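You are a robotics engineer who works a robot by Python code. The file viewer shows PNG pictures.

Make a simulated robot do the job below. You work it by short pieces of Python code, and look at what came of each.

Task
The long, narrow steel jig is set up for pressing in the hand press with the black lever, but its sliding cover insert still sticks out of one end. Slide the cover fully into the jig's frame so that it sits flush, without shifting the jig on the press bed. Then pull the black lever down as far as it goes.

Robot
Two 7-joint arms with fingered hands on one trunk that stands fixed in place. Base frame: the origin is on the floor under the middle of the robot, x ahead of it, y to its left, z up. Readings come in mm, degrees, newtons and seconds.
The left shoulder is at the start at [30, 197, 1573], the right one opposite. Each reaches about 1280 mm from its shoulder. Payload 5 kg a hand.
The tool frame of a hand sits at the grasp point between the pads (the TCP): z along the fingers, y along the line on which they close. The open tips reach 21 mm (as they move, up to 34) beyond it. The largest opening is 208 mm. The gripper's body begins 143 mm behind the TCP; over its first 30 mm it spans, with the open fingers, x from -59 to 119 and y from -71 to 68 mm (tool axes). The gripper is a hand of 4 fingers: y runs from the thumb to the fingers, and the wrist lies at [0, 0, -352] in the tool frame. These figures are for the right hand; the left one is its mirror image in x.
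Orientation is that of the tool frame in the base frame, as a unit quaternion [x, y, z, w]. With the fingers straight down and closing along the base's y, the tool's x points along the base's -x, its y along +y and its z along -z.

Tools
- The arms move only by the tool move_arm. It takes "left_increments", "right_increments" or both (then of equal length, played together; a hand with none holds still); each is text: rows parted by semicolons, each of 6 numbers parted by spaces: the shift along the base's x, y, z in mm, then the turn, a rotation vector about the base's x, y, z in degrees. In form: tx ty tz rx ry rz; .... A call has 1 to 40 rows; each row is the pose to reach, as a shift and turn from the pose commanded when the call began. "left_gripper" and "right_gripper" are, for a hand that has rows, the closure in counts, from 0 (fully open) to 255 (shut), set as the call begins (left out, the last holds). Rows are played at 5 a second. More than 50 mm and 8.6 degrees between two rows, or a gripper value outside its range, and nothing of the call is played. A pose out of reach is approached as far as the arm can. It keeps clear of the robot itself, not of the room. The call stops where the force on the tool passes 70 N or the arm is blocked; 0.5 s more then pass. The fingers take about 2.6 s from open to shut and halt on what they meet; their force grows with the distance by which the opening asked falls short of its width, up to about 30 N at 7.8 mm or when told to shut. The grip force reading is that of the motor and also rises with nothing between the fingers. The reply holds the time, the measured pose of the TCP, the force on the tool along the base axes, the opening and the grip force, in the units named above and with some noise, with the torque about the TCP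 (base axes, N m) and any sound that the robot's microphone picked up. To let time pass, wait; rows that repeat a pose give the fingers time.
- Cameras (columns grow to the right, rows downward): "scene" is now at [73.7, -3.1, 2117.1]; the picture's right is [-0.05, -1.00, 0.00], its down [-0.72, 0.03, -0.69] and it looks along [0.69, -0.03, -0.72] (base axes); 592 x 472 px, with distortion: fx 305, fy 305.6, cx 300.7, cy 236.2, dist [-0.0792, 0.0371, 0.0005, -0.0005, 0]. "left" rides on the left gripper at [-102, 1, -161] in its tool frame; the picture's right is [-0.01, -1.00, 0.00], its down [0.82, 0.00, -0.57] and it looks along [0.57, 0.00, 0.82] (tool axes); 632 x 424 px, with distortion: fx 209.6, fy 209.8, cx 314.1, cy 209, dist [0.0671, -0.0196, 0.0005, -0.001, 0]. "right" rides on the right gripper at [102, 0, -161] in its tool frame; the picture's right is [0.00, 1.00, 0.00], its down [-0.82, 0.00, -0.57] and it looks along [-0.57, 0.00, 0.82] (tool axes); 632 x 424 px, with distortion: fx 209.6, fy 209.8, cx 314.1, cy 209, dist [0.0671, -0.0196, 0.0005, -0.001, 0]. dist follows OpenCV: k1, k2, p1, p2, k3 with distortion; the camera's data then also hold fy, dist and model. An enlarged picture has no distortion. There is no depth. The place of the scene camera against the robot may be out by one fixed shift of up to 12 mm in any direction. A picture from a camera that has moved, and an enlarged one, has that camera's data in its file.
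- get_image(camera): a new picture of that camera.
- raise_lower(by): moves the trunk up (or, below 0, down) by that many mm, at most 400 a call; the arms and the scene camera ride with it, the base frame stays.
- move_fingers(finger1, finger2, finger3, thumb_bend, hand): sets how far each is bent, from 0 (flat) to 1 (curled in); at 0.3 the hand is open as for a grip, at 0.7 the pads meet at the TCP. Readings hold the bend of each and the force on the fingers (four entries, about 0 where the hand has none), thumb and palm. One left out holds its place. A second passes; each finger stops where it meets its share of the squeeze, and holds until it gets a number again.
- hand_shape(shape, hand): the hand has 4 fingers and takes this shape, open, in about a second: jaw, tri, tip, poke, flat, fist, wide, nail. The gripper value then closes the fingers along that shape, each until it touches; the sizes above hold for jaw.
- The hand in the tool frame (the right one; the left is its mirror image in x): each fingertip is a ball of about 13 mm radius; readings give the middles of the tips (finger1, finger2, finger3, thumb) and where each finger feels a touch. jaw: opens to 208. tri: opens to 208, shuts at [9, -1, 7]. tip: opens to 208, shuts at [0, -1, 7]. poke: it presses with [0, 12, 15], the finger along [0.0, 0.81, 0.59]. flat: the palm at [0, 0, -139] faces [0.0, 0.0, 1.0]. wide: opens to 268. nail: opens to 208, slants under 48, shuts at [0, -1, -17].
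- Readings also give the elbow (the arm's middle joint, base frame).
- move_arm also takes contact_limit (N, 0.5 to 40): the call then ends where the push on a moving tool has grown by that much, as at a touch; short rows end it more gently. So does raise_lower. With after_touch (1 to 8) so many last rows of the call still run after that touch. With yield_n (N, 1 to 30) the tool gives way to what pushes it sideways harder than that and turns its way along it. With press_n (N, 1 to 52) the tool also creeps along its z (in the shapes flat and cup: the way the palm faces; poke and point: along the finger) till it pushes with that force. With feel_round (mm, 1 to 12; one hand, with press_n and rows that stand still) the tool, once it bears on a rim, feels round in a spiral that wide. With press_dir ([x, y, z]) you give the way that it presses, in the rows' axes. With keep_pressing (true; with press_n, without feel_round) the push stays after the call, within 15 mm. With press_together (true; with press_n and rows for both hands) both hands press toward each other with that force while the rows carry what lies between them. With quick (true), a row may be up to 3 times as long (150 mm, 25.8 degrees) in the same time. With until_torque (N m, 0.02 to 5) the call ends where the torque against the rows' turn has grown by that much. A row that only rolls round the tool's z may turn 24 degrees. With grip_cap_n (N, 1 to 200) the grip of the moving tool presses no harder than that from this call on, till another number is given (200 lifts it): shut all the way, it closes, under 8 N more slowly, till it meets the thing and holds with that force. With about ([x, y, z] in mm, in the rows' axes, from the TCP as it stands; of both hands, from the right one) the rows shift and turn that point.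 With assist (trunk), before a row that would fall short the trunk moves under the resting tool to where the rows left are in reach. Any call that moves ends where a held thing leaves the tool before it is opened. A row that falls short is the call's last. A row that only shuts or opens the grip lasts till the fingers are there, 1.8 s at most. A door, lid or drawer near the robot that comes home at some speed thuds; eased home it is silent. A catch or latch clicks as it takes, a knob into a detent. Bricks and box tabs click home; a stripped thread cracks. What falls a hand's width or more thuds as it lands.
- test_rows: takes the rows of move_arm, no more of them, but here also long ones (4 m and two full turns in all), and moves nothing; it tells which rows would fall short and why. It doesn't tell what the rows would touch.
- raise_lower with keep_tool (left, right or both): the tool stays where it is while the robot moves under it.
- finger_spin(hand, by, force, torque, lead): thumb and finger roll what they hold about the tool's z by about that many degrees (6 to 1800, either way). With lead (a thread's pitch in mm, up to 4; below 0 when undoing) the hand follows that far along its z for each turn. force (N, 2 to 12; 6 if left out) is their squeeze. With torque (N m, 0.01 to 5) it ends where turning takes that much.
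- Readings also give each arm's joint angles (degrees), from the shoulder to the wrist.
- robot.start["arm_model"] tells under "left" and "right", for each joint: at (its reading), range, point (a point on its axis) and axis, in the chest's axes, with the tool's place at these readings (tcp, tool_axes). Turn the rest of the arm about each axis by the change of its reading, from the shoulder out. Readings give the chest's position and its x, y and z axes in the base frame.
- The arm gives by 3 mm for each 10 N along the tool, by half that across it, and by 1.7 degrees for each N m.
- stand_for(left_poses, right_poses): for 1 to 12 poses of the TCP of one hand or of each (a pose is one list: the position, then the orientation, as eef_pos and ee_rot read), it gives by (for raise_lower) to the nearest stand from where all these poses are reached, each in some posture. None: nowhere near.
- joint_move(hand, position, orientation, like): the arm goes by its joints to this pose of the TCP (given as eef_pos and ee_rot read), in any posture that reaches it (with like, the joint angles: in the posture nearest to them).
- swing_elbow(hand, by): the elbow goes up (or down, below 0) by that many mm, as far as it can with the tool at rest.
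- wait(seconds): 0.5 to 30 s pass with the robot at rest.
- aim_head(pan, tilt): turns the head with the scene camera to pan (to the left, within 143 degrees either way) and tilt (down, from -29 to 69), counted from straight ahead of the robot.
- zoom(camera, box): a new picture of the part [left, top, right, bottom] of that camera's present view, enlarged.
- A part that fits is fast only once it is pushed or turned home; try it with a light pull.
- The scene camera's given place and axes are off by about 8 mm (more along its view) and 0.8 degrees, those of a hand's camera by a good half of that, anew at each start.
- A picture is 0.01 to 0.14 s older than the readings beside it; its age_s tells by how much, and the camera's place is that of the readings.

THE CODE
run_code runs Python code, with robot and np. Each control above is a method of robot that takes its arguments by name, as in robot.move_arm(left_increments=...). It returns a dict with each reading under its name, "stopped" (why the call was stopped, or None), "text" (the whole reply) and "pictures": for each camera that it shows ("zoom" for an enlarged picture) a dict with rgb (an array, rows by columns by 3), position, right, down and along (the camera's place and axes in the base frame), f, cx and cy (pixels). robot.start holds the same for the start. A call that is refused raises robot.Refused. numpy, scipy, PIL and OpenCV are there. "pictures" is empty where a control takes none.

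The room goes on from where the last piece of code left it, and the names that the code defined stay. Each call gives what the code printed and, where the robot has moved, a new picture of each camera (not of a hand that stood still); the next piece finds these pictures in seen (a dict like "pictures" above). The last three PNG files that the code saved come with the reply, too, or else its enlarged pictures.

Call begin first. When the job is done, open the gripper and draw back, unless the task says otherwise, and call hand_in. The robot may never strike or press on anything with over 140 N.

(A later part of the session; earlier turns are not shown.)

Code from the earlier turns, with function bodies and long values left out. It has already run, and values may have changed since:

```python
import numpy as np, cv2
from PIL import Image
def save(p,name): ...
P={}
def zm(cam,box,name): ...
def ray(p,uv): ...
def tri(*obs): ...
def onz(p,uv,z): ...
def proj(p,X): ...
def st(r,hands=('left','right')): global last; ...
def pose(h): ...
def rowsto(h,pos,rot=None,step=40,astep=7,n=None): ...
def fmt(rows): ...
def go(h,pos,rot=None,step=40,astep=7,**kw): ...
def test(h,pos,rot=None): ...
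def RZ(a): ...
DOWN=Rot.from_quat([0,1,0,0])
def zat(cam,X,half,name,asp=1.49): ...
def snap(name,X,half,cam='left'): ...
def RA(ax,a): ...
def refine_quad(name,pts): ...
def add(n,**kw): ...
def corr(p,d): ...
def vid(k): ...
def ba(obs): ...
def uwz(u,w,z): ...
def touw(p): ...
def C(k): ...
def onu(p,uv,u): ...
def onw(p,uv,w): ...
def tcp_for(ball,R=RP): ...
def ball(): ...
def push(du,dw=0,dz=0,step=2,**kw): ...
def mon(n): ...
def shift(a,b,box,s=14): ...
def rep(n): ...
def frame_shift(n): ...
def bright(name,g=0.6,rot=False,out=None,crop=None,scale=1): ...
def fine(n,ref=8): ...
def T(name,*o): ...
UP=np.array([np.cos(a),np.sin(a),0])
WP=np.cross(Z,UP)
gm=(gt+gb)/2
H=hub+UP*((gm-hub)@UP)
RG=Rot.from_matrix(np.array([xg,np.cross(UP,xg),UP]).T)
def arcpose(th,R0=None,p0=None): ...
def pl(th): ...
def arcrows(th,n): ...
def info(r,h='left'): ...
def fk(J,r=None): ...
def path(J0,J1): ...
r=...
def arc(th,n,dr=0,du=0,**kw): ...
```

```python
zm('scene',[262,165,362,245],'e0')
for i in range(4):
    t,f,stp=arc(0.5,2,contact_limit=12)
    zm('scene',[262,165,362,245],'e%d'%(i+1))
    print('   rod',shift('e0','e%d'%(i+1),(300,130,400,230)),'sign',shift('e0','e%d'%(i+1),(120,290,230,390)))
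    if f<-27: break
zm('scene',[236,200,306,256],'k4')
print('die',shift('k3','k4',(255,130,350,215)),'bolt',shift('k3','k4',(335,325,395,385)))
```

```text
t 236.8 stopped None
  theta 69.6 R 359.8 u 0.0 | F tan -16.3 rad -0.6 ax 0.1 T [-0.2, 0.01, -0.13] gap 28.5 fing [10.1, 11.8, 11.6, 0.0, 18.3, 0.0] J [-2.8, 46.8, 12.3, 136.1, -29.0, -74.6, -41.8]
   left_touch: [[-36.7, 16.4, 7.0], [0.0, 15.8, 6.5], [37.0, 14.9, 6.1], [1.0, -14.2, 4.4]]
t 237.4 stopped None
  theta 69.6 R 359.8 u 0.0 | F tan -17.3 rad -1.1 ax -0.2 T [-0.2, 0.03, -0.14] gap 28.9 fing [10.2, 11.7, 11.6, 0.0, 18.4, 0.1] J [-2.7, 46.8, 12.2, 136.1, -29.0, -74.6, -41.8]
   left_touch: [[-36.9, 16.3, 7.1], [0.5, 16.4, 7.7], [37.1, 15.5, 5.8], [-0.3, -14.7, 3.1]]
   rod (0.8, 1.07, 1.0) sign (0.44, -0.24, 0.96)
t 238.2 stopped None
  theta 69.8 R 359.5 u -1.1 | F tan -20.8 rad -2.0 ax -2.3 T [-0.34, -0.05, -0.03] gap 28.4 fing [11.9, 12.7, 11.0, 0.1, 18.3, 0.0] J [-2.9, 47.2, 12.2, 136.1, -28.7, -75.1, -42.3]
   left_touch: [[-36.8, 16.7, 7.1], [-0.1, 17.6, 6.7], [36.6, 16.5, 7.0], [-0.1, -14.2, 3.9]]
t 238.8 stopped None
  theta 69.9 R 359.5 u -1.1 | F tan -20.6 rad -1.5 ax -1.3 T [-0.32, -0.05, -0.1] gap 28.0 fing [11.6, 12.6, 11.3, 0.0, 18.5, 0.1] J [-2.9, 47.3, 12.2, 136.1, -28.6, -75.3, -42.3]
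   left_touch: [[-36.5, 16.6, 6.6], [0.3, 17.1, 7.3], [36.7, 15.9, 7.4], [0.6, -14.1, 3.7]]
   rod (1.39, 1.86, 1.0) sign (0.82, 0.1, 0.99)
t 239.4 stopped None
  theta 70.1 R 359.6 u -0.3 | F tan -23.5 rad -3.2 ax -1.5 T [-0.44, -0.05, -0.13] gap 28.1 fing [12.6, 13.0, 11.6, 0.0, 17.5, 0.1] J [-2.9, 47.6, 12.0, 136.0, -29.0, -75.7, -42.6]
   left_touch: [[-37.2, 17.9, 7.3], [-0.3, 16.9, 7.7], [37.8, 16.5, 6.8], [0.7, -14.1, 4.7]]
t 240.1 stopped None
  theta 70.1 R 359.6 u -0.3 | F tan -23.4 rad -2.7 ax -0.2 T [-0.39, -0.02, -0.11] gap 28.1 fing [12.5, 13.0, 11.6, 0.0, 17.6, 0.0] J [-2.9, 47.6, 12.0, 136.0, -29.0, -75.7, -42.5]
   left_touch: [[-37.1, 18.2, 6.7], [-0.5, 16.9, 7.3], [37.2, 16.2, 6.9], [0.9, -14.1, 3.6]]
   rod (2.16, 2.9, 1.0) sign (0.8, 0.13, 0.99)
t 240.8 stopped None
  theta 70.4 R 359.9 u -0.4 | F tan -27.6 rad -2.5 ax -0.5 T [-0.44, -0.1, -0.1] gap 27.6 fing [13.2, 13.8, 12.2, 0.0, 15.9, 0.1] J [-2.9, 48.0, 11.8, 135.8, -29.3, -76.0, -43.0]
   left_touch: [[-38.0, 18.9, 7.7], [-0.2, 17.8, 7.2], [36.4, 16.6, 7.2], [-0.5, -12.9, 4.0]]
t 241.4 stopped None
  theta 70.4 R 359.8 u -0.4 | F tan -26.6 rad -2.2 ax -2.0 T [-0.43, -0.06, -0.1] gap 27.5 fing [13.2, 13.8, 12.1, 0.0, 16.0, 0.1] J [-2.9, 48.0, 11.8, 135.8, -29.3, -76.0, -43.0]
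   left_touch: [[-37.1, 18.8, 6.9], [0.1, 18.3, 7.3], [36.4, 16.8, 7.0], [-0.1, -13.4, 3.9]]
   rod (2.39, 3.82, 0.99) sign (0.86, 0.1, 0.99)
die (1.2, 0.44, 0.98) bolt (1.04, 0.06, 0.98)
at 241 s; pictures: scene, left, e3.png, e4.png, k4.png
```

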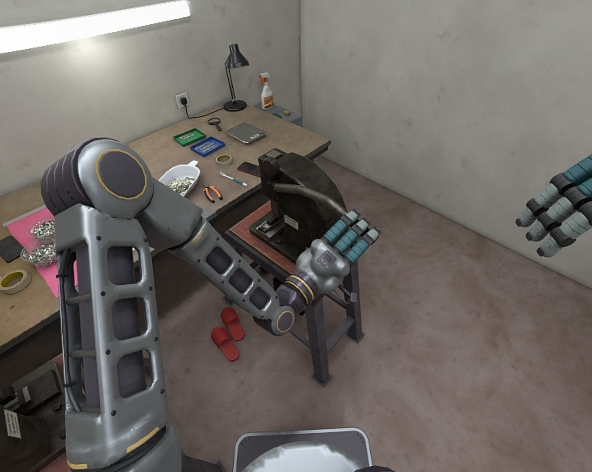

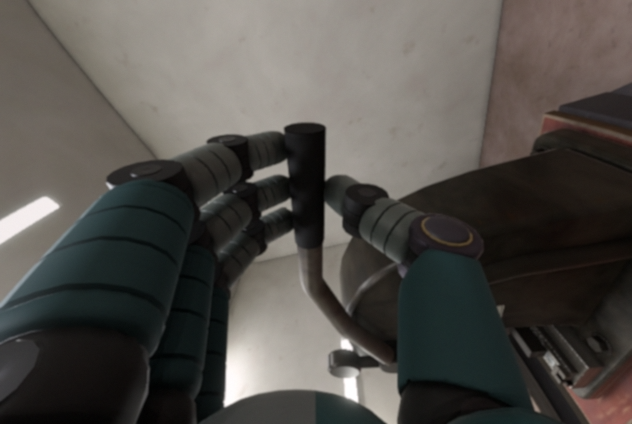

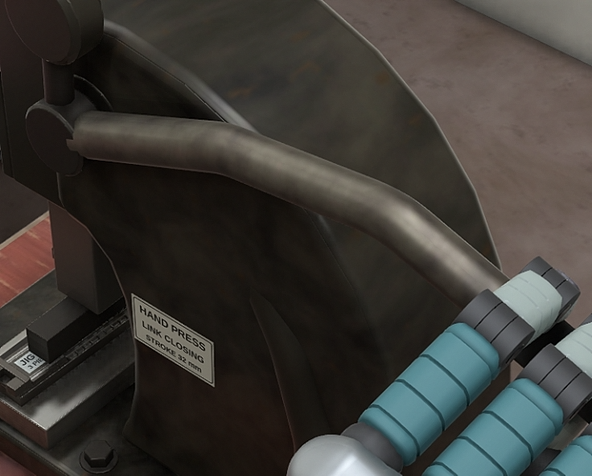

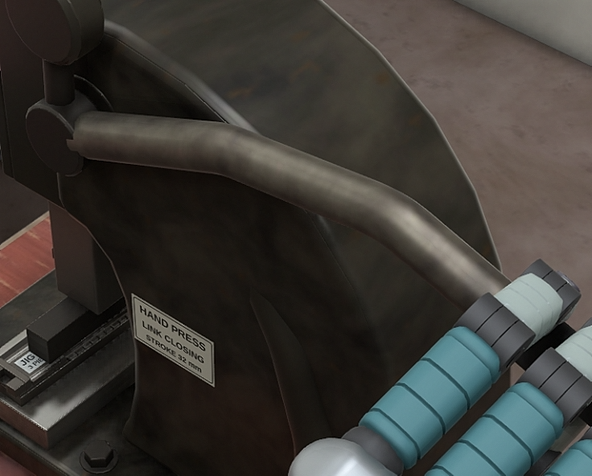

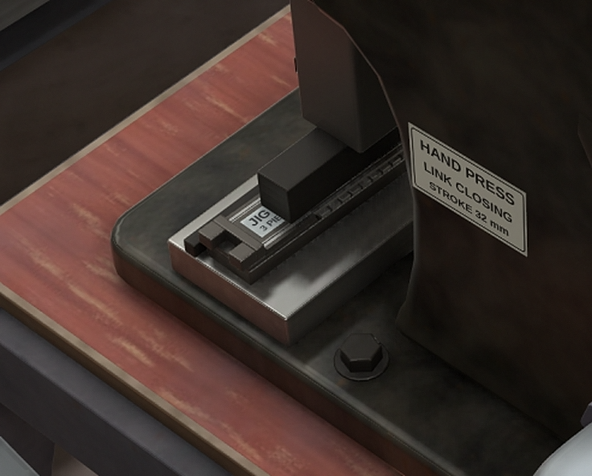

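```python
for i in range(4,10):
    t,f,stp=arc(0.5,2,contact_limit=12)
    zm('scene',[262,165,362,245],'e%d'%(i+1))
    print('   rod',shift('e0','e%d'%(i+1),(300,130,400,230)),'sign',shift('e0','e%d'%(i+1),(120,290,230,390)))
    if f<-39 or stp: break
zm('scene',[236,200,306,256],'k5')
print('die',shift('k3','k5',(255,130,350,215)),'bolt',shift('k3','k5',(335,325,395,385)))
print('die bottom at rest',onu(C('l9b'),(311,294),625))
# stroke from the scene camera
a=onu(P['k0'],(252,125),0)
for z0 in (850,):
    X0=onz(P['k0'],(252,125),z0);o,d=ray(P['k5'],(259,174));s=(X0[:2]-o[:2])@d[:2]/(d[:2]@d[:2]);print('stroke',X0-(o+s*d))
```

```text
t 242.1 stopped None
  theta 70.5 R 358.8 u -0.2 | F tan -32.5 rad -2.5 ax -1.1 T [-0.48, -0.07, -0.08] gap 27.6 fing [14.0, 14.5, 12.8, 0.0, 14.5, 0.0] J [-2.9, 48.5, 11.5, 135.6, -29.6, -76.5, -43.5]
   left_touch: [[-36.6, 19.7, 6.9], [0.2, 19.5, 7.4], [37.3, 18.7, 6.8], [-0.4, -11.2, 4.2]]
t 242.7 stopped None
  theta 70.5 R 358.7 u -0.1 | F tan -32.8 rad -2.7 ax -1.2 T [-0.49, -0.1, -0.11] gap 27.6 fing [14.0, 14.6, 12.8, 0.1, 14.6, 0.1] J [-2.9, 48.5, 11.5, 135.6, -29.6, -76.5, -43.6]
   left_touch: [[-37.5, 20.2, 6.9], [-0.2, 19.2, 7.7], [36.6, 18.4, 6.8], [0.5, -10.8, 3.6]]
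   rod (2.8, 5.03, 0.99) sign (0.97, 0.05, 1.0)
t 243.4 stopped None
  theta 70.9 R 358.3 u 0.1 | F tan -33.6 rad -3.2 ax -2.1 T [-0.52, -0.06, -0.11] gap 27.6 fing [14.5, 15.0, 13.0, 0.1, 14.0, 0.0] J [-3.0, 48.9, 11.3, 135.4, -29.9, -77.1, -44.0]
   left_touch: [[-36.6, 21.0, 7.5], [0.3, 19.9, 6.6], [35.3, 19.5, 7.7], [-0.5, -11.0, 3.1]]
t 244.1 stopped None
  theta 70.9 R 358.3 u 0.1 | F tan -34.5 rad -1.9 ax -1.1 T [-0.5, -0.08, -0.09] gap 27.7 fing [14.5, 15.1, 13.1, 0.0, 14.1, 0.0] J [-3.0, 48.9, 11.3, 135.4, -29.9, -77.1, -44.0]
   left_touch: [[-37.0, 21.1, 7.3], [0.6, 19.6, 7.1], [35.8, 19.3, 6.9], [-0.1, -11.0, 3.3]]
   rod (2.17, 4.95, 0.99) sign (1.02, 0.03, 0.99)
t 244.8 stopped None
  theta 71.0 R 359.6 u 0.2 | F tan -36.5 rad -2.3 ax -1.5 T [-0.57, -0.05, -0.08] gap 27.7 fing [15.1, 15.5, 13.7, 0.0, 13.4, 0.1] J [-3.1, 48.9, 11.2, 135.4, -29.7, -76.9, -44.4]
   left_touch: [[-37.0, 21.6, 6.6], [0.6, 20.9, 7.5], [36.4, 18.8, 7.3], [1.7, -10.1, 2.7]]
t 245.4 stopped None
  theta 71.0 R 359.6 u 0.3 | F tan -37.9 rad -2.0 ax -2.6 T [-0.52, -0.01, -0.05] gap 27.7 fing [15.1, 15.5, 13.6, 0.1, 13.4, 0.0] J [-3.2, 48.9, 11.2, 135.4, -29.7, -76.9, -44.4]
   left_touch: [[-37.0, 23.3, 6.7], [0.3, 21.1, 7.6], [36.0, 18.9, 7.7], [0.9, -10.1, 3.1]]
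   rod (3.24, 5.86, 0.99) sign (1.05, 0.02, 0.99)
t 246.2 stopped None
  theta 71.5 R 358.5 u 0.4 | F tan -38.6 rad -3.2 ax -1.3 T [-0.55, -0.01, -0.04] gap 27.7 fing [15.9, 15.5, 13.9, 0.0, 12.4, 0.0] J [-3.3, 49.4, 11.0, 135.2, -29.9, -77.4, -45.1]
   left_touch: [[-38.0, 23.6, 7.6], [-0.5, 22.5, 6.5], [35.6, 20.5, 7.5], [1.1, -8.8, 3.3]]
t 246.8 stopped None
  theta 71.5 R 358.6 u 0.7 | F tan -38.6 rad -3.4 ax -1.0 T [-0.59, 0.02, 0.0] gap 27.7 fing [16.0, 15.7, 13.9, 0.1, 12.5, 0.0] J [-3.3, 49.4, 11.0, 135.2, -29.8, -77.4, -45.1]
   left_touch: [[-37.3, 24.4, 6.8], [0.0, 22.3, 6.0], [35.8, 20.0, 7.0], [0.8, -7.8, 3.0]]
   rod (2.26, 5.91, 0.99) sign (1.05, 0.03, 0.99)
t 247.6 stopped None
  theta 71.7 R 358.6 u 0.7 | F tan -43.6 rad -3.9 ax 0.1 T [-0.65, 0.09, 0.0] gap 27.5 fing [16.6, 16.7, 14.6, 0.0, 11.2, 0.0] J [-3.4, 49.7, 10.8, 135.1, -29.7, -77.8, -45.5]
   left_touch: [[-36.7, 24.8, 8.6], [-1.4, 23.4, 6.8], [35.7, 21.2, 6.9], [0.9, -7.0, 1.9]]
t 248.2 stopped None
  theta 71.8 R 358.8 u 0.8 | F tan -43.4 rad -3.8 ax 0.4 T [-0.62, 0.09, 0.03] gap 27.5 fing [16.6, 16.6, 14.8, 0.0, 11.6, 0.0] J [-3.4, 49.7, 10.9, 135.1, -29.6, -77.7, -45.5]
   left_touch: [[-37.3, 24.5, 7.9], [-0.9, 23.4, 6.6], [35.8, 21.3, 6.7], [0.6, -6.4, 2.2]]
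   rod (2.85, 7.04, 0.99) sign (1.09, 0.02, 0.99)
die (1.74, 0.93, 0.99) bolt (1.5, 0.19, 0.96)
die bottom at rest [625.  768.5 819.6]
stroke [-0.   0.2 32.5]
at 248 s; pictures: scene, left, e8.png, e9.png, k5.png
```

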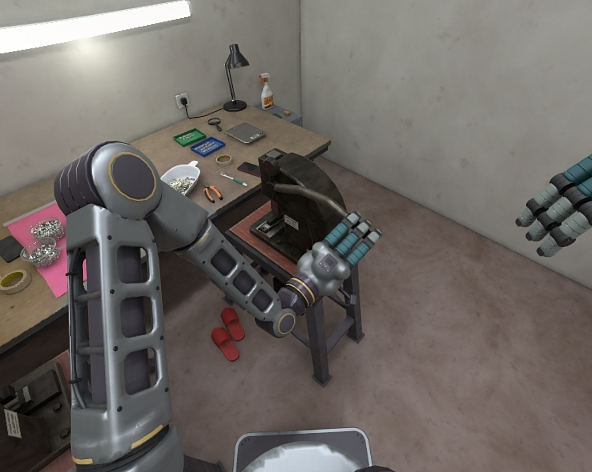

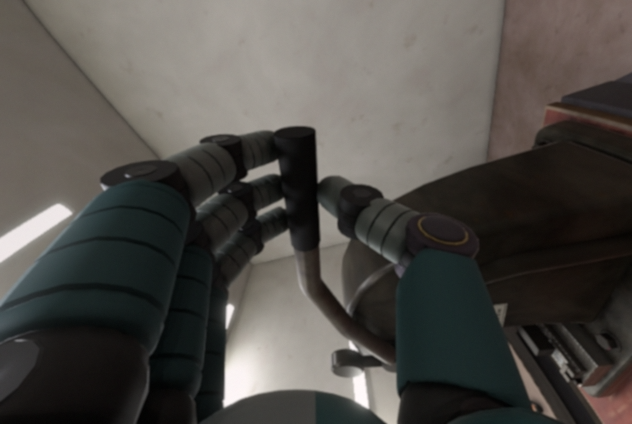

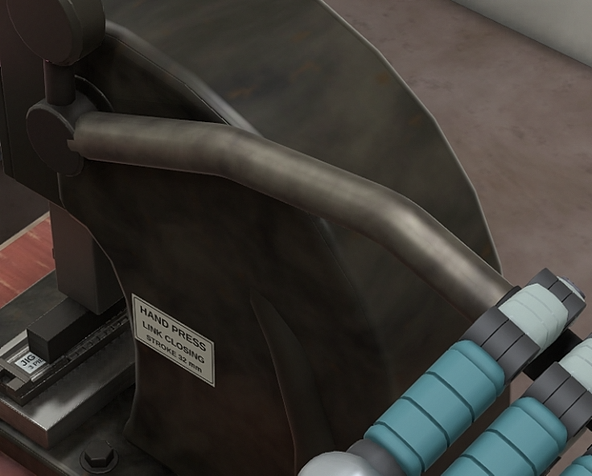

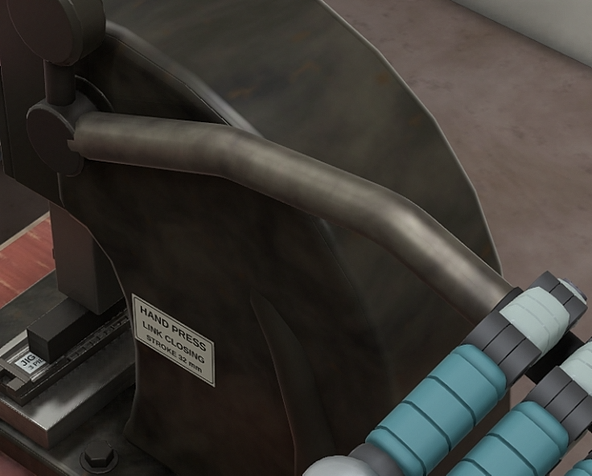

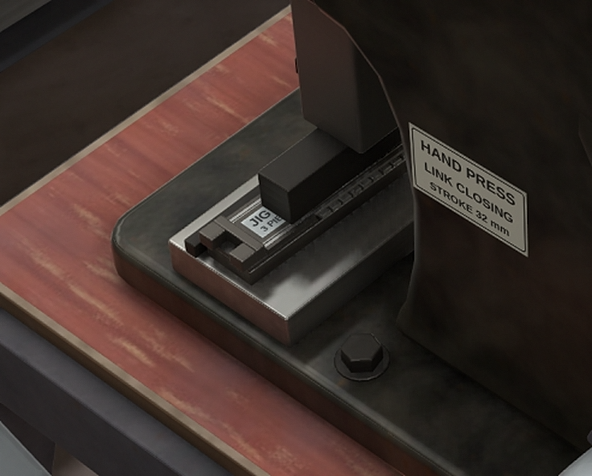

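```python
r=robot.wait(seconds=1.5)
for th in (-2,-1.5,-1,-1,-1.5):
    t,f,stp=arc(th,3)
```

```text
t 250.6 stopped None
  theta 71.0 R 358.3 u 1.7 | F tan -23.2 rad 0.6 ax 2.1 T [-0.19, -0.14, 0.14] gap 27.1 fing [13.4, 13.1, 12.3, 0.0, 16.5, 0.0] J [-3.1, 48.5, 11.4, 135.6, -29.3, -76.3, -43.9]
   left_touch: [[-36.7, 23.3, 7.8], [0.7, 23.3, 7.0], [35.9, 21.6, 7.3], [0.5, -7.8, 3.1]]
t 251.2 stopped None
  theta 70.9 R 358.3 u 1.7 | F tan -23.5 rad 1.1 ax 1.6 T [-0.21, -0.06, 0.12] gap 27.1 fing [13.5, 13.4, 11.9, 0.0, 16.4, 0.0] J [-3.2, 48.5, 11.4, 135.6, -29.2, -76.3, -44.0]
   left_touch: [[-37.1, 23.7, 8.3], [0.5, 23.2, 7.2], [35.9, 21.4, 7.1], [1.3, -8.1, 2.8]]
t 252.3 stopped None
  theta 70.2 R 360.0 u 0.5 | F tan -14.7 rad 2.1 ax 3.7 T [0.02, -0.21, 0.11] gap 26.9 fing [11.8, 12.1, 11.4, 0.0, 19.9, 0.1] J [-3.1, 47.4, 12.1, 136.1, -28.3, -75.3, -42.8]
   left_touch: [[-37.4, 21.9, 8.0], [-0.7, 21.0, 6.6], [36.9, 20.3, 7.0], [0.2, -9.9, 3.7]]
t 252.9 stopped None
  theta 70.2 R 360.0 u 0.5 | F tan -14.2 rad 2.2 ax 4.0 T [0.04, -0.1, 0.15] gap 26.9 fing [11.9, 12.0, 11.1, 0.1, 20.2, 0.0] J [-3.2, 47.4, 12.0, 136.1, -28.2, -75.4, -42.9]
   left_touch: [[-37.2, 21.5, 7.6], [-0.1, 21.4, 7.6], [36.6, 19.4, 7.6], [-0.1, -10.2, 3.2]]
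t 253.8 stopped None
  theta 69.8 R 359.8 u 1.1 | F tan -5.9 rad 1.0 ax 6.4 T [0.22, -0.11, 0.21] gap 26.8 fing [10.2, 11.0, 10.0, 0.0, 22.2, 0.1] J [-3.1, 46.5, 12.5, 136.5, -27.6, -74.3, -42.0]
   left_touch: [[-36.5, 20.4, 8.1], [0.6, 19.5, 7.1], [37.3, 18.8, 6.5], [-0.4, -11.0, 1.8]]
t 254.4 stopped None
  theta 69.7 R 359.8 u 1.1 | F tan -6.7 rad 1.7 ax 5.8 T [0.17, -0.13, 0.18] gap 26.8 fing [10.1, 10.9, 10.0, 0.1, 22.1, 0.1] J [-3.1, 46.5, 12.5, 136.5, -27.6, -74.3, -42.1]
   left_touch: [[-37.3, 20.9, 8.1], [0.4, 19.9, 6.8], [37.0, 19.0, 7.6], [-1.3, -10.7, 3.1]]
t 255.6 stopped None
  theta 68.8 R 359.9 u 0.7 | F tan -6.1 rad 3.3 ax 5.0 T [0.23, -0.19, 0.12] gap 27.0 fing [9.8, 10.9, 10.6, 0.0, 22.6, 0.0] J [-2.9, 45.7, 12.9, 136.6, -27.5, -73.6, -40.9]
   left_touch: [[-37.3, 19.7, 7.9], [0.8, 19.9, 7.0], [36.6, 19.1, 7.6], [0.5, -11.3, 2.9]]
t 256.2 stopped None
  theta 68.8 R 359.9 u 0.7 | F tan -6.8 rad 3.2 ax 4.0 T [0.22, -0.15, 0.21] gap 27.0 fing [9.9, 10.8, 10.5, 0.0, 23.0, 0.1] J [-3.0, 45.7, 12.9, 136.6, -27.5, -73.6, -40.9]
   left_touch: [[-36.7, 20.5, 8.3], [-0.4, 18.8, 7.5], [37.1, 19.0, 7.0], [-0.2, -11.3, 2.9]]
t 257.1 stopped None
  theta 67.4 R 360.1 u 1.1 | F tan -4.2 rad 3.6 ax 5.3 T [0.21, -0.11, 0.23] gap 27.1 fing [10.4, 10.9, 10.4, 0.0, 24.2, 0.0] J [-2.9, 44.6, 13.6, 136.9, -26.6, -72.7, -39.5]
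   left_touch: [[-37.6, 19.9, 6.3], [1.0, 18.2, 7.1], [37.0, 18.9, 7.1], [-0.4, -11.0, 2.9]]
t 257.7 stopped None
  theta 67.5 R 360.2 u 1.2 | F tan -5.0 rad 2.6 ax 4.6 T [0.2, -0.15, 0.2] gap 27.2 fing [10.2, 11.1, 10.7, 0.0, 24.3, 0.1] J [-2.9, 44.6, 13.6, 136.9, -26.6, -72.8, -39.5]
   left_touch: [[-36.8, 20.4, 7.7], [0.1, 18.6, 7.6], [36.9, 19.1, 7.1], [-0.1, -11.1, 2.5]]
at 258 s; pictures: scene, left
```

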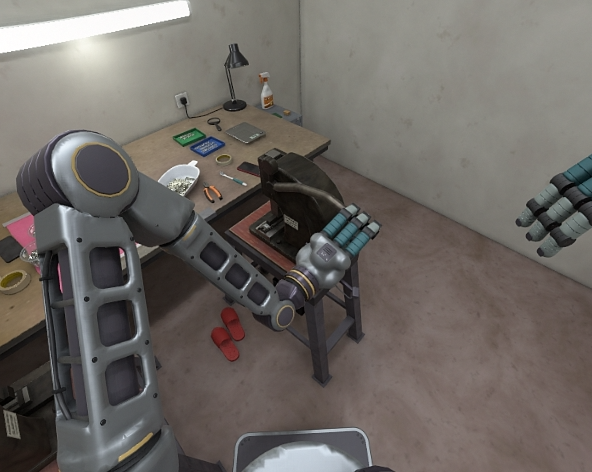

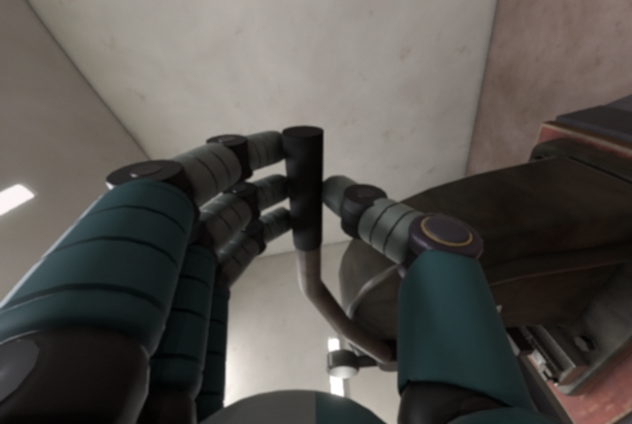

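```python
t,f,stp=arc(-22,11,dr=0.6,du=0.8,contact_limit=14)
if not stp: t,f,stp=arc(-22,11,contact_limit=14)
if not stp: t,f,stp=arc(-(t-4),11,contact_limit=14)
while not stp and t>0.3 and f<-1.5:
    t,f,stp=arc(-1,3,contact_limit=8)
```

```text
t 263.7 stopped None
  theta 45.2 R 360.8 u 0.8 | F tan -3.0 rad 1.2 ax 2.4 T [0.16, -0.02, -0.03] gap 28.5 fing [8.8, 10.0, 10.1, 0.1, 24.7, 0.1] J [4.0, 27.8, 23.4, 134.9, -26.2, -54.8, -9.5]
   left_touch: [[-37.6, 19.9, 7.5], [-0.5, 19.4, 7.4], [37.3, 18.1, 7.5], [-0.6, -11.5, 3.6]]
t 264.3 stopped None
  theta 45.1 R 360.8 u 0.9 | F tan -3.4 rad 1.0 ax 0.8 T [0.06, -0.12, 0.02] gap 28.5 fing [8.8, 10.1, 10.0, 0.0, 24.7, 0.0] J [4.1, 27.8, 23.4, 134.9, -26.3, -54.8, -9.5]
   left_touch: [[-36.7, 19.7, 7.4], [0.5, 19.1, 6.9], [37.2, 18.5, 6.5], [0.1, -11.0, 3.6]]
t 270.2 stopped None
  theta 22.9 R 360.5 u 0.5 | F tan -3.8 rad 2.2 ax -3.1 T [0.0, -0.04, 0.11] gap 27.9 fing [9.3, 9.7, 9.5, 0.1, 25.5, 0.0] J [16.2, 18.9, 32.0, 124.4, -40.6, -38.4, 30.5]
   left_touch: [[-36.3, 20.8, 6.7], [0.0, 19.0, 7.2], [37.7, 18.2, 6.0], [0.2, -10.9, 2.0]]
t 270.9 stopped None
  theta 22.9 R 360.5 u 0.6 | F tan -4.1 rad 1.1 ax -1.6 T [-0.07, -0.01, 0.03] gap 27.9 fing [9.5, 9.8, 9.7, 0.1, 25.2, 0.0] J [16.0, 18.9, 31.9, 124.6, -40.0, -38.7, 30.0]
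   left_touch: [[-37.6, 20.1, 6.6], [-0.2, 19.0, 6.6], [37.2, 18.0, 7.2], [0.5, -10.8, 1.6]]
t 276.0 stopped None
  theta 4.5 R 360.6 u 1.1 | F tan -3.4 rad 4.5 ax -0.2 T [-0.06, -0.02, 0.07] gap 28.1 fing [9.4, 10.5, 9.3, 0.0, 24.3, 0.0] J [28.5, 20.2, 40.6, 111.7, -62.0, -30.1, 69.3]
   left_touch: [[-36.5, 20.0, 6.3], [-0.3, 18.5, 6.7], [37.3, 18.2, 7.1], [0.1, -11.4, 2.3]]
t 276.6 stopped None
  theta 4.4 R 360.6 u 1.1 | F tan -3.2 rad 5.4 ax 1.4 T [0.0, -0.02, 0.04] gap 28.1 fing [9.5, 10.7, 9.4, 0.0, 24.1, 0.0] J [28.4, 20.2, 40.6, 111.8, -61.7, -30.1, 69.1]
   left_touch: [[-36.9, 19.6, 7.1], [-0.7, 18.6, 6.6], [36.5, 17.8, 7.5], [-0.1, -11.8, 1.6]]
t 277.7 stopped None
  theta 3.1 R 358.8 u 0.4 | F tan -4.4 rad 6.0 ax 1.6 T [0.08, -0.09, 0.07] gap 28.1 fing [8.9, 10.7, 9.9, 0.0, 23.9, 0.0] J [29.2, 20.5, 41.1, 110.9, -63.6, -29.9, 71.9]
   left_touch: [[-36.9, 20.0, 7.0], [0.1, 18.6, 7.1], [37.3, 18.1, 7.0], [-0.5, -10.9, 2.1]]
t 278.3 stopped None
  theta 3.1 R 358.8 u 0.3 | F tan -4.1 rad 5.7 ax 2.2 T [0.0, -0.09, 0.06] gap 27.8 fing [7.7, 10.8, 10.0, 0.1, 23.3, 0.1] J [29.2, 20.6, 41.0, 110.9, -63.6, -30.1, 71.7]
   left_touch: [[-36.9, 19.7, 7.3], [0.2, 19.0, 7.0], [37.5, 18.2, 7.1], [0.6, -10.6, 1.6]]
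t 279.3 stopped None
  theta 2.1 R 359.8 u 1.4 | F tan -3.3 rad 5.0 ax 2.2 T [-0.05, -0.12, 0.04] gap 27.8 fing [7.7, 11.0, 10.3, 0.0, 23.4, 0.0] J [29.5, 20.8, 41.2, 110.2, -64.5, -29.8, 73.4]
   left_touch: [[-37.3, 20.5, 6.8], [0.6, 18.7, 6.7], [36.9, 18.2, 6.9], [0.0, -11.0, 1.9]]
t 279.9 stopped None
  theta 2.1 R 359.8 u 1.5 | F tan -4.3 rad 4.8 ax 0.8 T [-0.04, -0.1, -0.05] gap 27.8 fing [7.7, 11.0, 10.2, 0.1, 23.8, 0.1] J [29.5, 20.8, 41.2, 110.2, -64.4, -29.8, 73.4]
   left_touch: [[-36.7, 19.9, 6.9], [-0.3, 19.1, 7.3], [37.0, 17.9, 7.3], [0.0, -11.0, 1.4]]
t 281.0 stopped None
  theta 1.4 R 360.6 u 0.8 | F tan -4.0 rad 4.9 ax 2.7 T [-0.09, -0.07, 0.06] gap 27.8 fing [8.0, 10.9, 9.9, 0.0, 23.6, 0.0] J [30.1, 21.1, 41.6, 109.4, -66.8, -29.6, 76.2]
   left_touch: [[-36.9, 20.0, 8.9], [-0.4, 19.7, 7.4], [37.8, 18.3, 6.7], [0.3, -11.3, 1.7]]
t 281.6 stopped None
  theta 1.3 R 360.6 u 0.7 | F tan -5.0 rad 5.1 ax 3.0 T [-0.03, -0.11, 0.07] gap 27.8 fing [8.0, 10.9, 10.0, 0.1, 23.4, 0.0] J [30.1, 21.1, 41.6, 109.4, -66.6, -29.6, 76.1]
   left_touch: [[-36.4, 20.2, 7.8], [0.1, 19.0, 6.6], [36.8, 17.9, 7.5], [0.0, -11.0, 1.1]]
t 282.5 stopped None
  theta 1.0 R 359.0 u 1.5 | F tan -0.2 rad 3.6 ax 1.7 T [0.06, -0.11, 0.02] gap 27.8 fing [7.2, 9.5, 9.9, 0.1, 26.6, 0.0] J [30.4, 21.3, 41.8, 108.9, -67.7, -29.3, 77.8]
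   left_touch: [[-37.3, 20.4, 6.8], [-0.6, 19.3, 8.0], [37.2, 18.7, 7.5], [0.0, -11.5, 2.4]]
t 283.1 stopped None
  theta 0.9 R 359.1 u 1.5 | F tan 3.1 rad 3.6 ax 3.0 T [0.12, -0.16, 0.05] gap 27.8 fing [7.3, 9.0, 9.9, 0.1, 27.1, 0.1] J [30.5, 21.3, 41.9, 108.9, -68.0, -29.4, 78.3]
   left_touch: [[-36.9, 19.5, 7.2], [0.5, 18.5, 6.8], [37.1, 18.0, 6.4], [-0.5, -12.8, 2.1]]
at 283 s; pictures: scene, left
```

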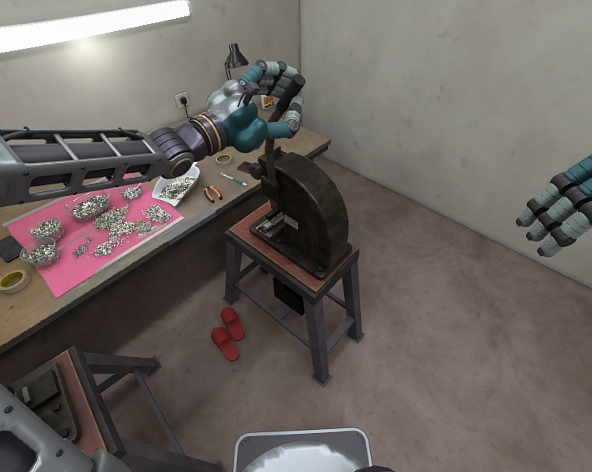

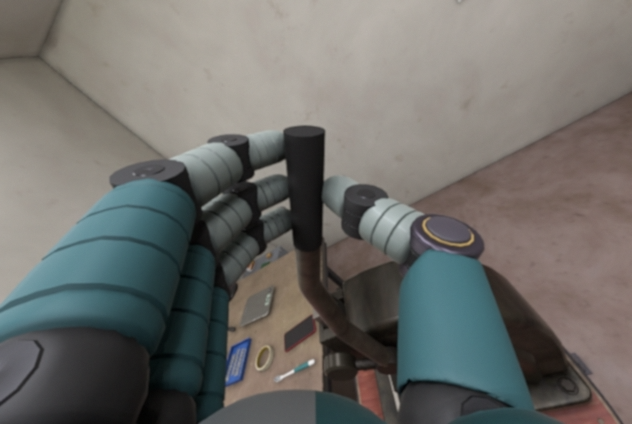

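```python
r=robot.move_arm(left_increments=fmt([np.zeros(6)]*8),left_gripper=0);info(r)
r=robot.wait(seconds=1);info(r)
go('left',gm-UP*150,RG,contact_limit=8)
go('left',gm-UP*260+WP*120,RG)
zm('scene',[236,200,306,256],'f1')
for ref in ('ms17','k0'):
    print(ref,'bolt',shift(ref,'f1',(335,325,395,385)),'sign',shift(ref,'f1',(420,130,530,240)),'bed',shift(ref,'f1',(265,290,320,345)),'label',shift(ref,'f1',(240,188,305,240)),'teeth',shift(ref,'f1',(335,165,400,215),5),'die',shift(ref,'f1',(250,105,320,180)))
print('start: bolt',shift('ms0','f1',(335,325,395,385)),'frame end',shift('ms0','f1',(245,266,285,285),6))
a=np.hstack([P['ms0']['rgb'][100:370,140:440],P['ms17']['rgb'][100:370,140:440],P['f1']['rgb'][100:370,140:440]])
Image.fromarray((255*(a/255.)**.65).astype(np.uint8)).resize((1620,486),Image.BICUBIC).save('cmp.png')
```

```text
t 288.1 stopped None
  theta 0.9 R 359.3 u 1.7 | F tan -0.2 rad 0.2 ax 0.3 T [0.0, -0.01, -0.01] gap 206.4 fing [0.0, 0.1, 0.0, 0.0, 0.0, 0.0] J [30.4, 21.3, 41.9, 108.8, -68.2, -29.2, 78.4]
t 289.1 stopped None
  theta 0.9 R 359.3 u 1.7 | F tan 0.6 rad 0.3 ax -0.4 T [-0.02, 0.01, 0.01] gap 206.4 fing [0.1, 0.0, 0.0, 0.0, 0.0, 0.0] J [30.4, 21.3, 41.9, 108.8, -68.2, -29.2, 78.4]
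left pos [744.8, 106.0, 1381.5] rot [0.456, 0.54, -0.04, 0.706] F [-0.1, 0.3, 0.3] T [-0.02, 0.03, 0.0] gap 206.4 J [44.3, 4.2, 37.7, 120.8, -78.8, -46.8, 93.8] elb [97.6, 387.7, 1595.5]
t 295.6 stopped None
left pos [745.4, 263.2, 1383.2] rot [0.458, 0.539, -0.038, 0.706] F [0.7, -1.2, -0.1] T [0.0, 0.0, 0.05] gap 206.4 J [51.4, 6.0, 28.4, 110.5, -94.7, -60.4, 105.6] elb [100.0, 412.6, 1584.6]
t 297.0 stopped None
ms17 bolt (-2.06, 0.12, 0.96) sign (-2.82, -0.17, 0.99) bed (-2.14, 0.16, 0.99) label (-1.77, 0.47, 0.94) teeth (-1.57, 0.38, 0.95) die (-2.45, 0.51, 0.97)
k0 bolt (1.57, -0.85, 0.94) sign (2.02, -1.0, 0.99) bed (1.59, -0.8, 0.99) label (1.76, -0.95, 0.98) teeth (1.93, -0.94, 0.97) die (1.82, -1.04, 1.0)
start: bolt (-1.66, 0.07, 0.96) frame end (-1.04, 0.0, 0.86)
at 297 s; pictures: scene, left, f1.png, cmp.png
```

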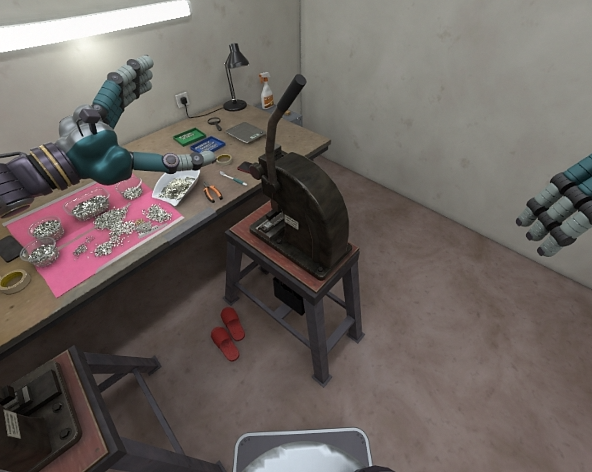

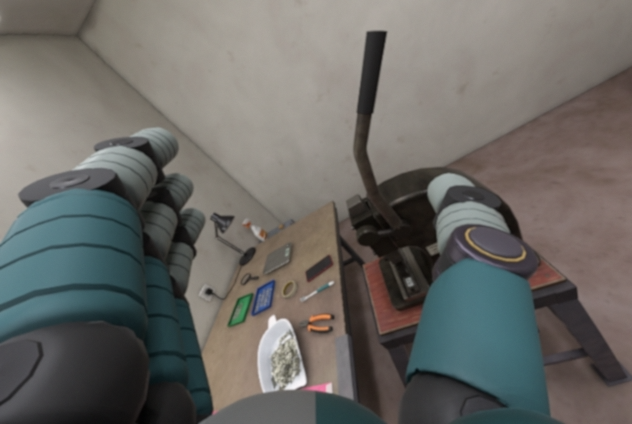

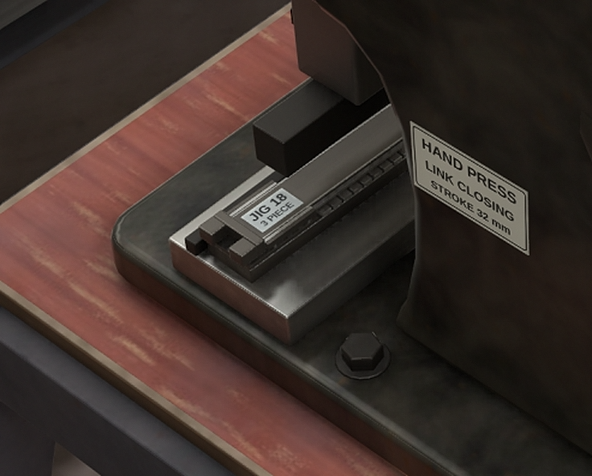

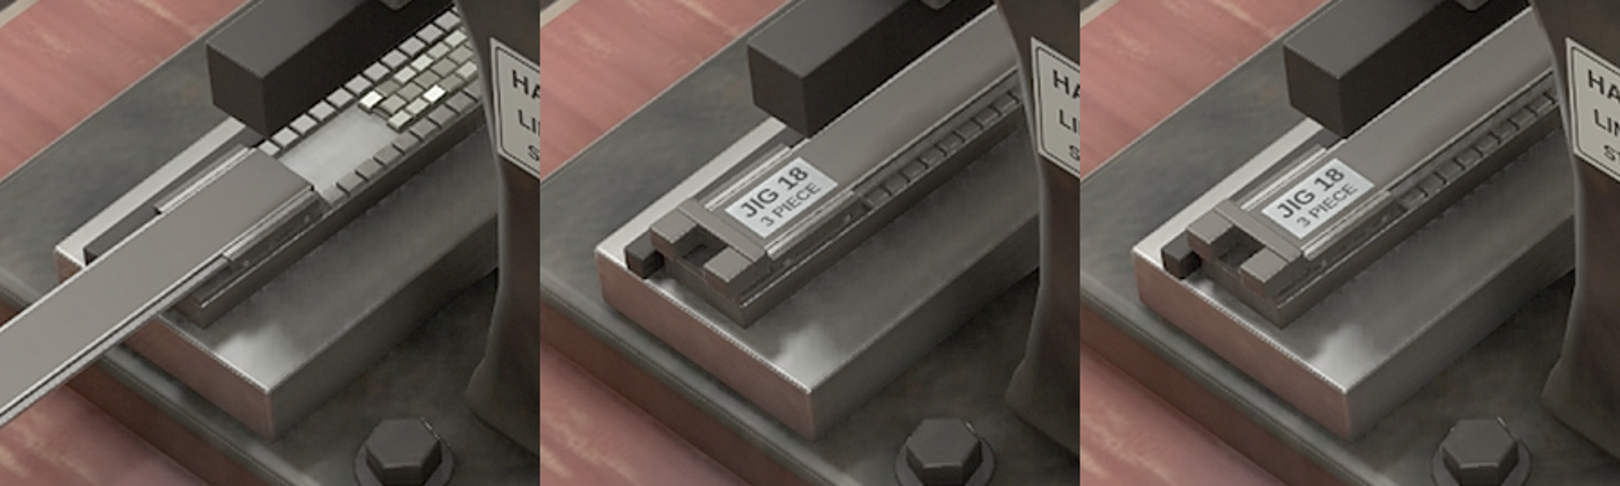

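Request:
hand_in()

```text
Handed in.
```

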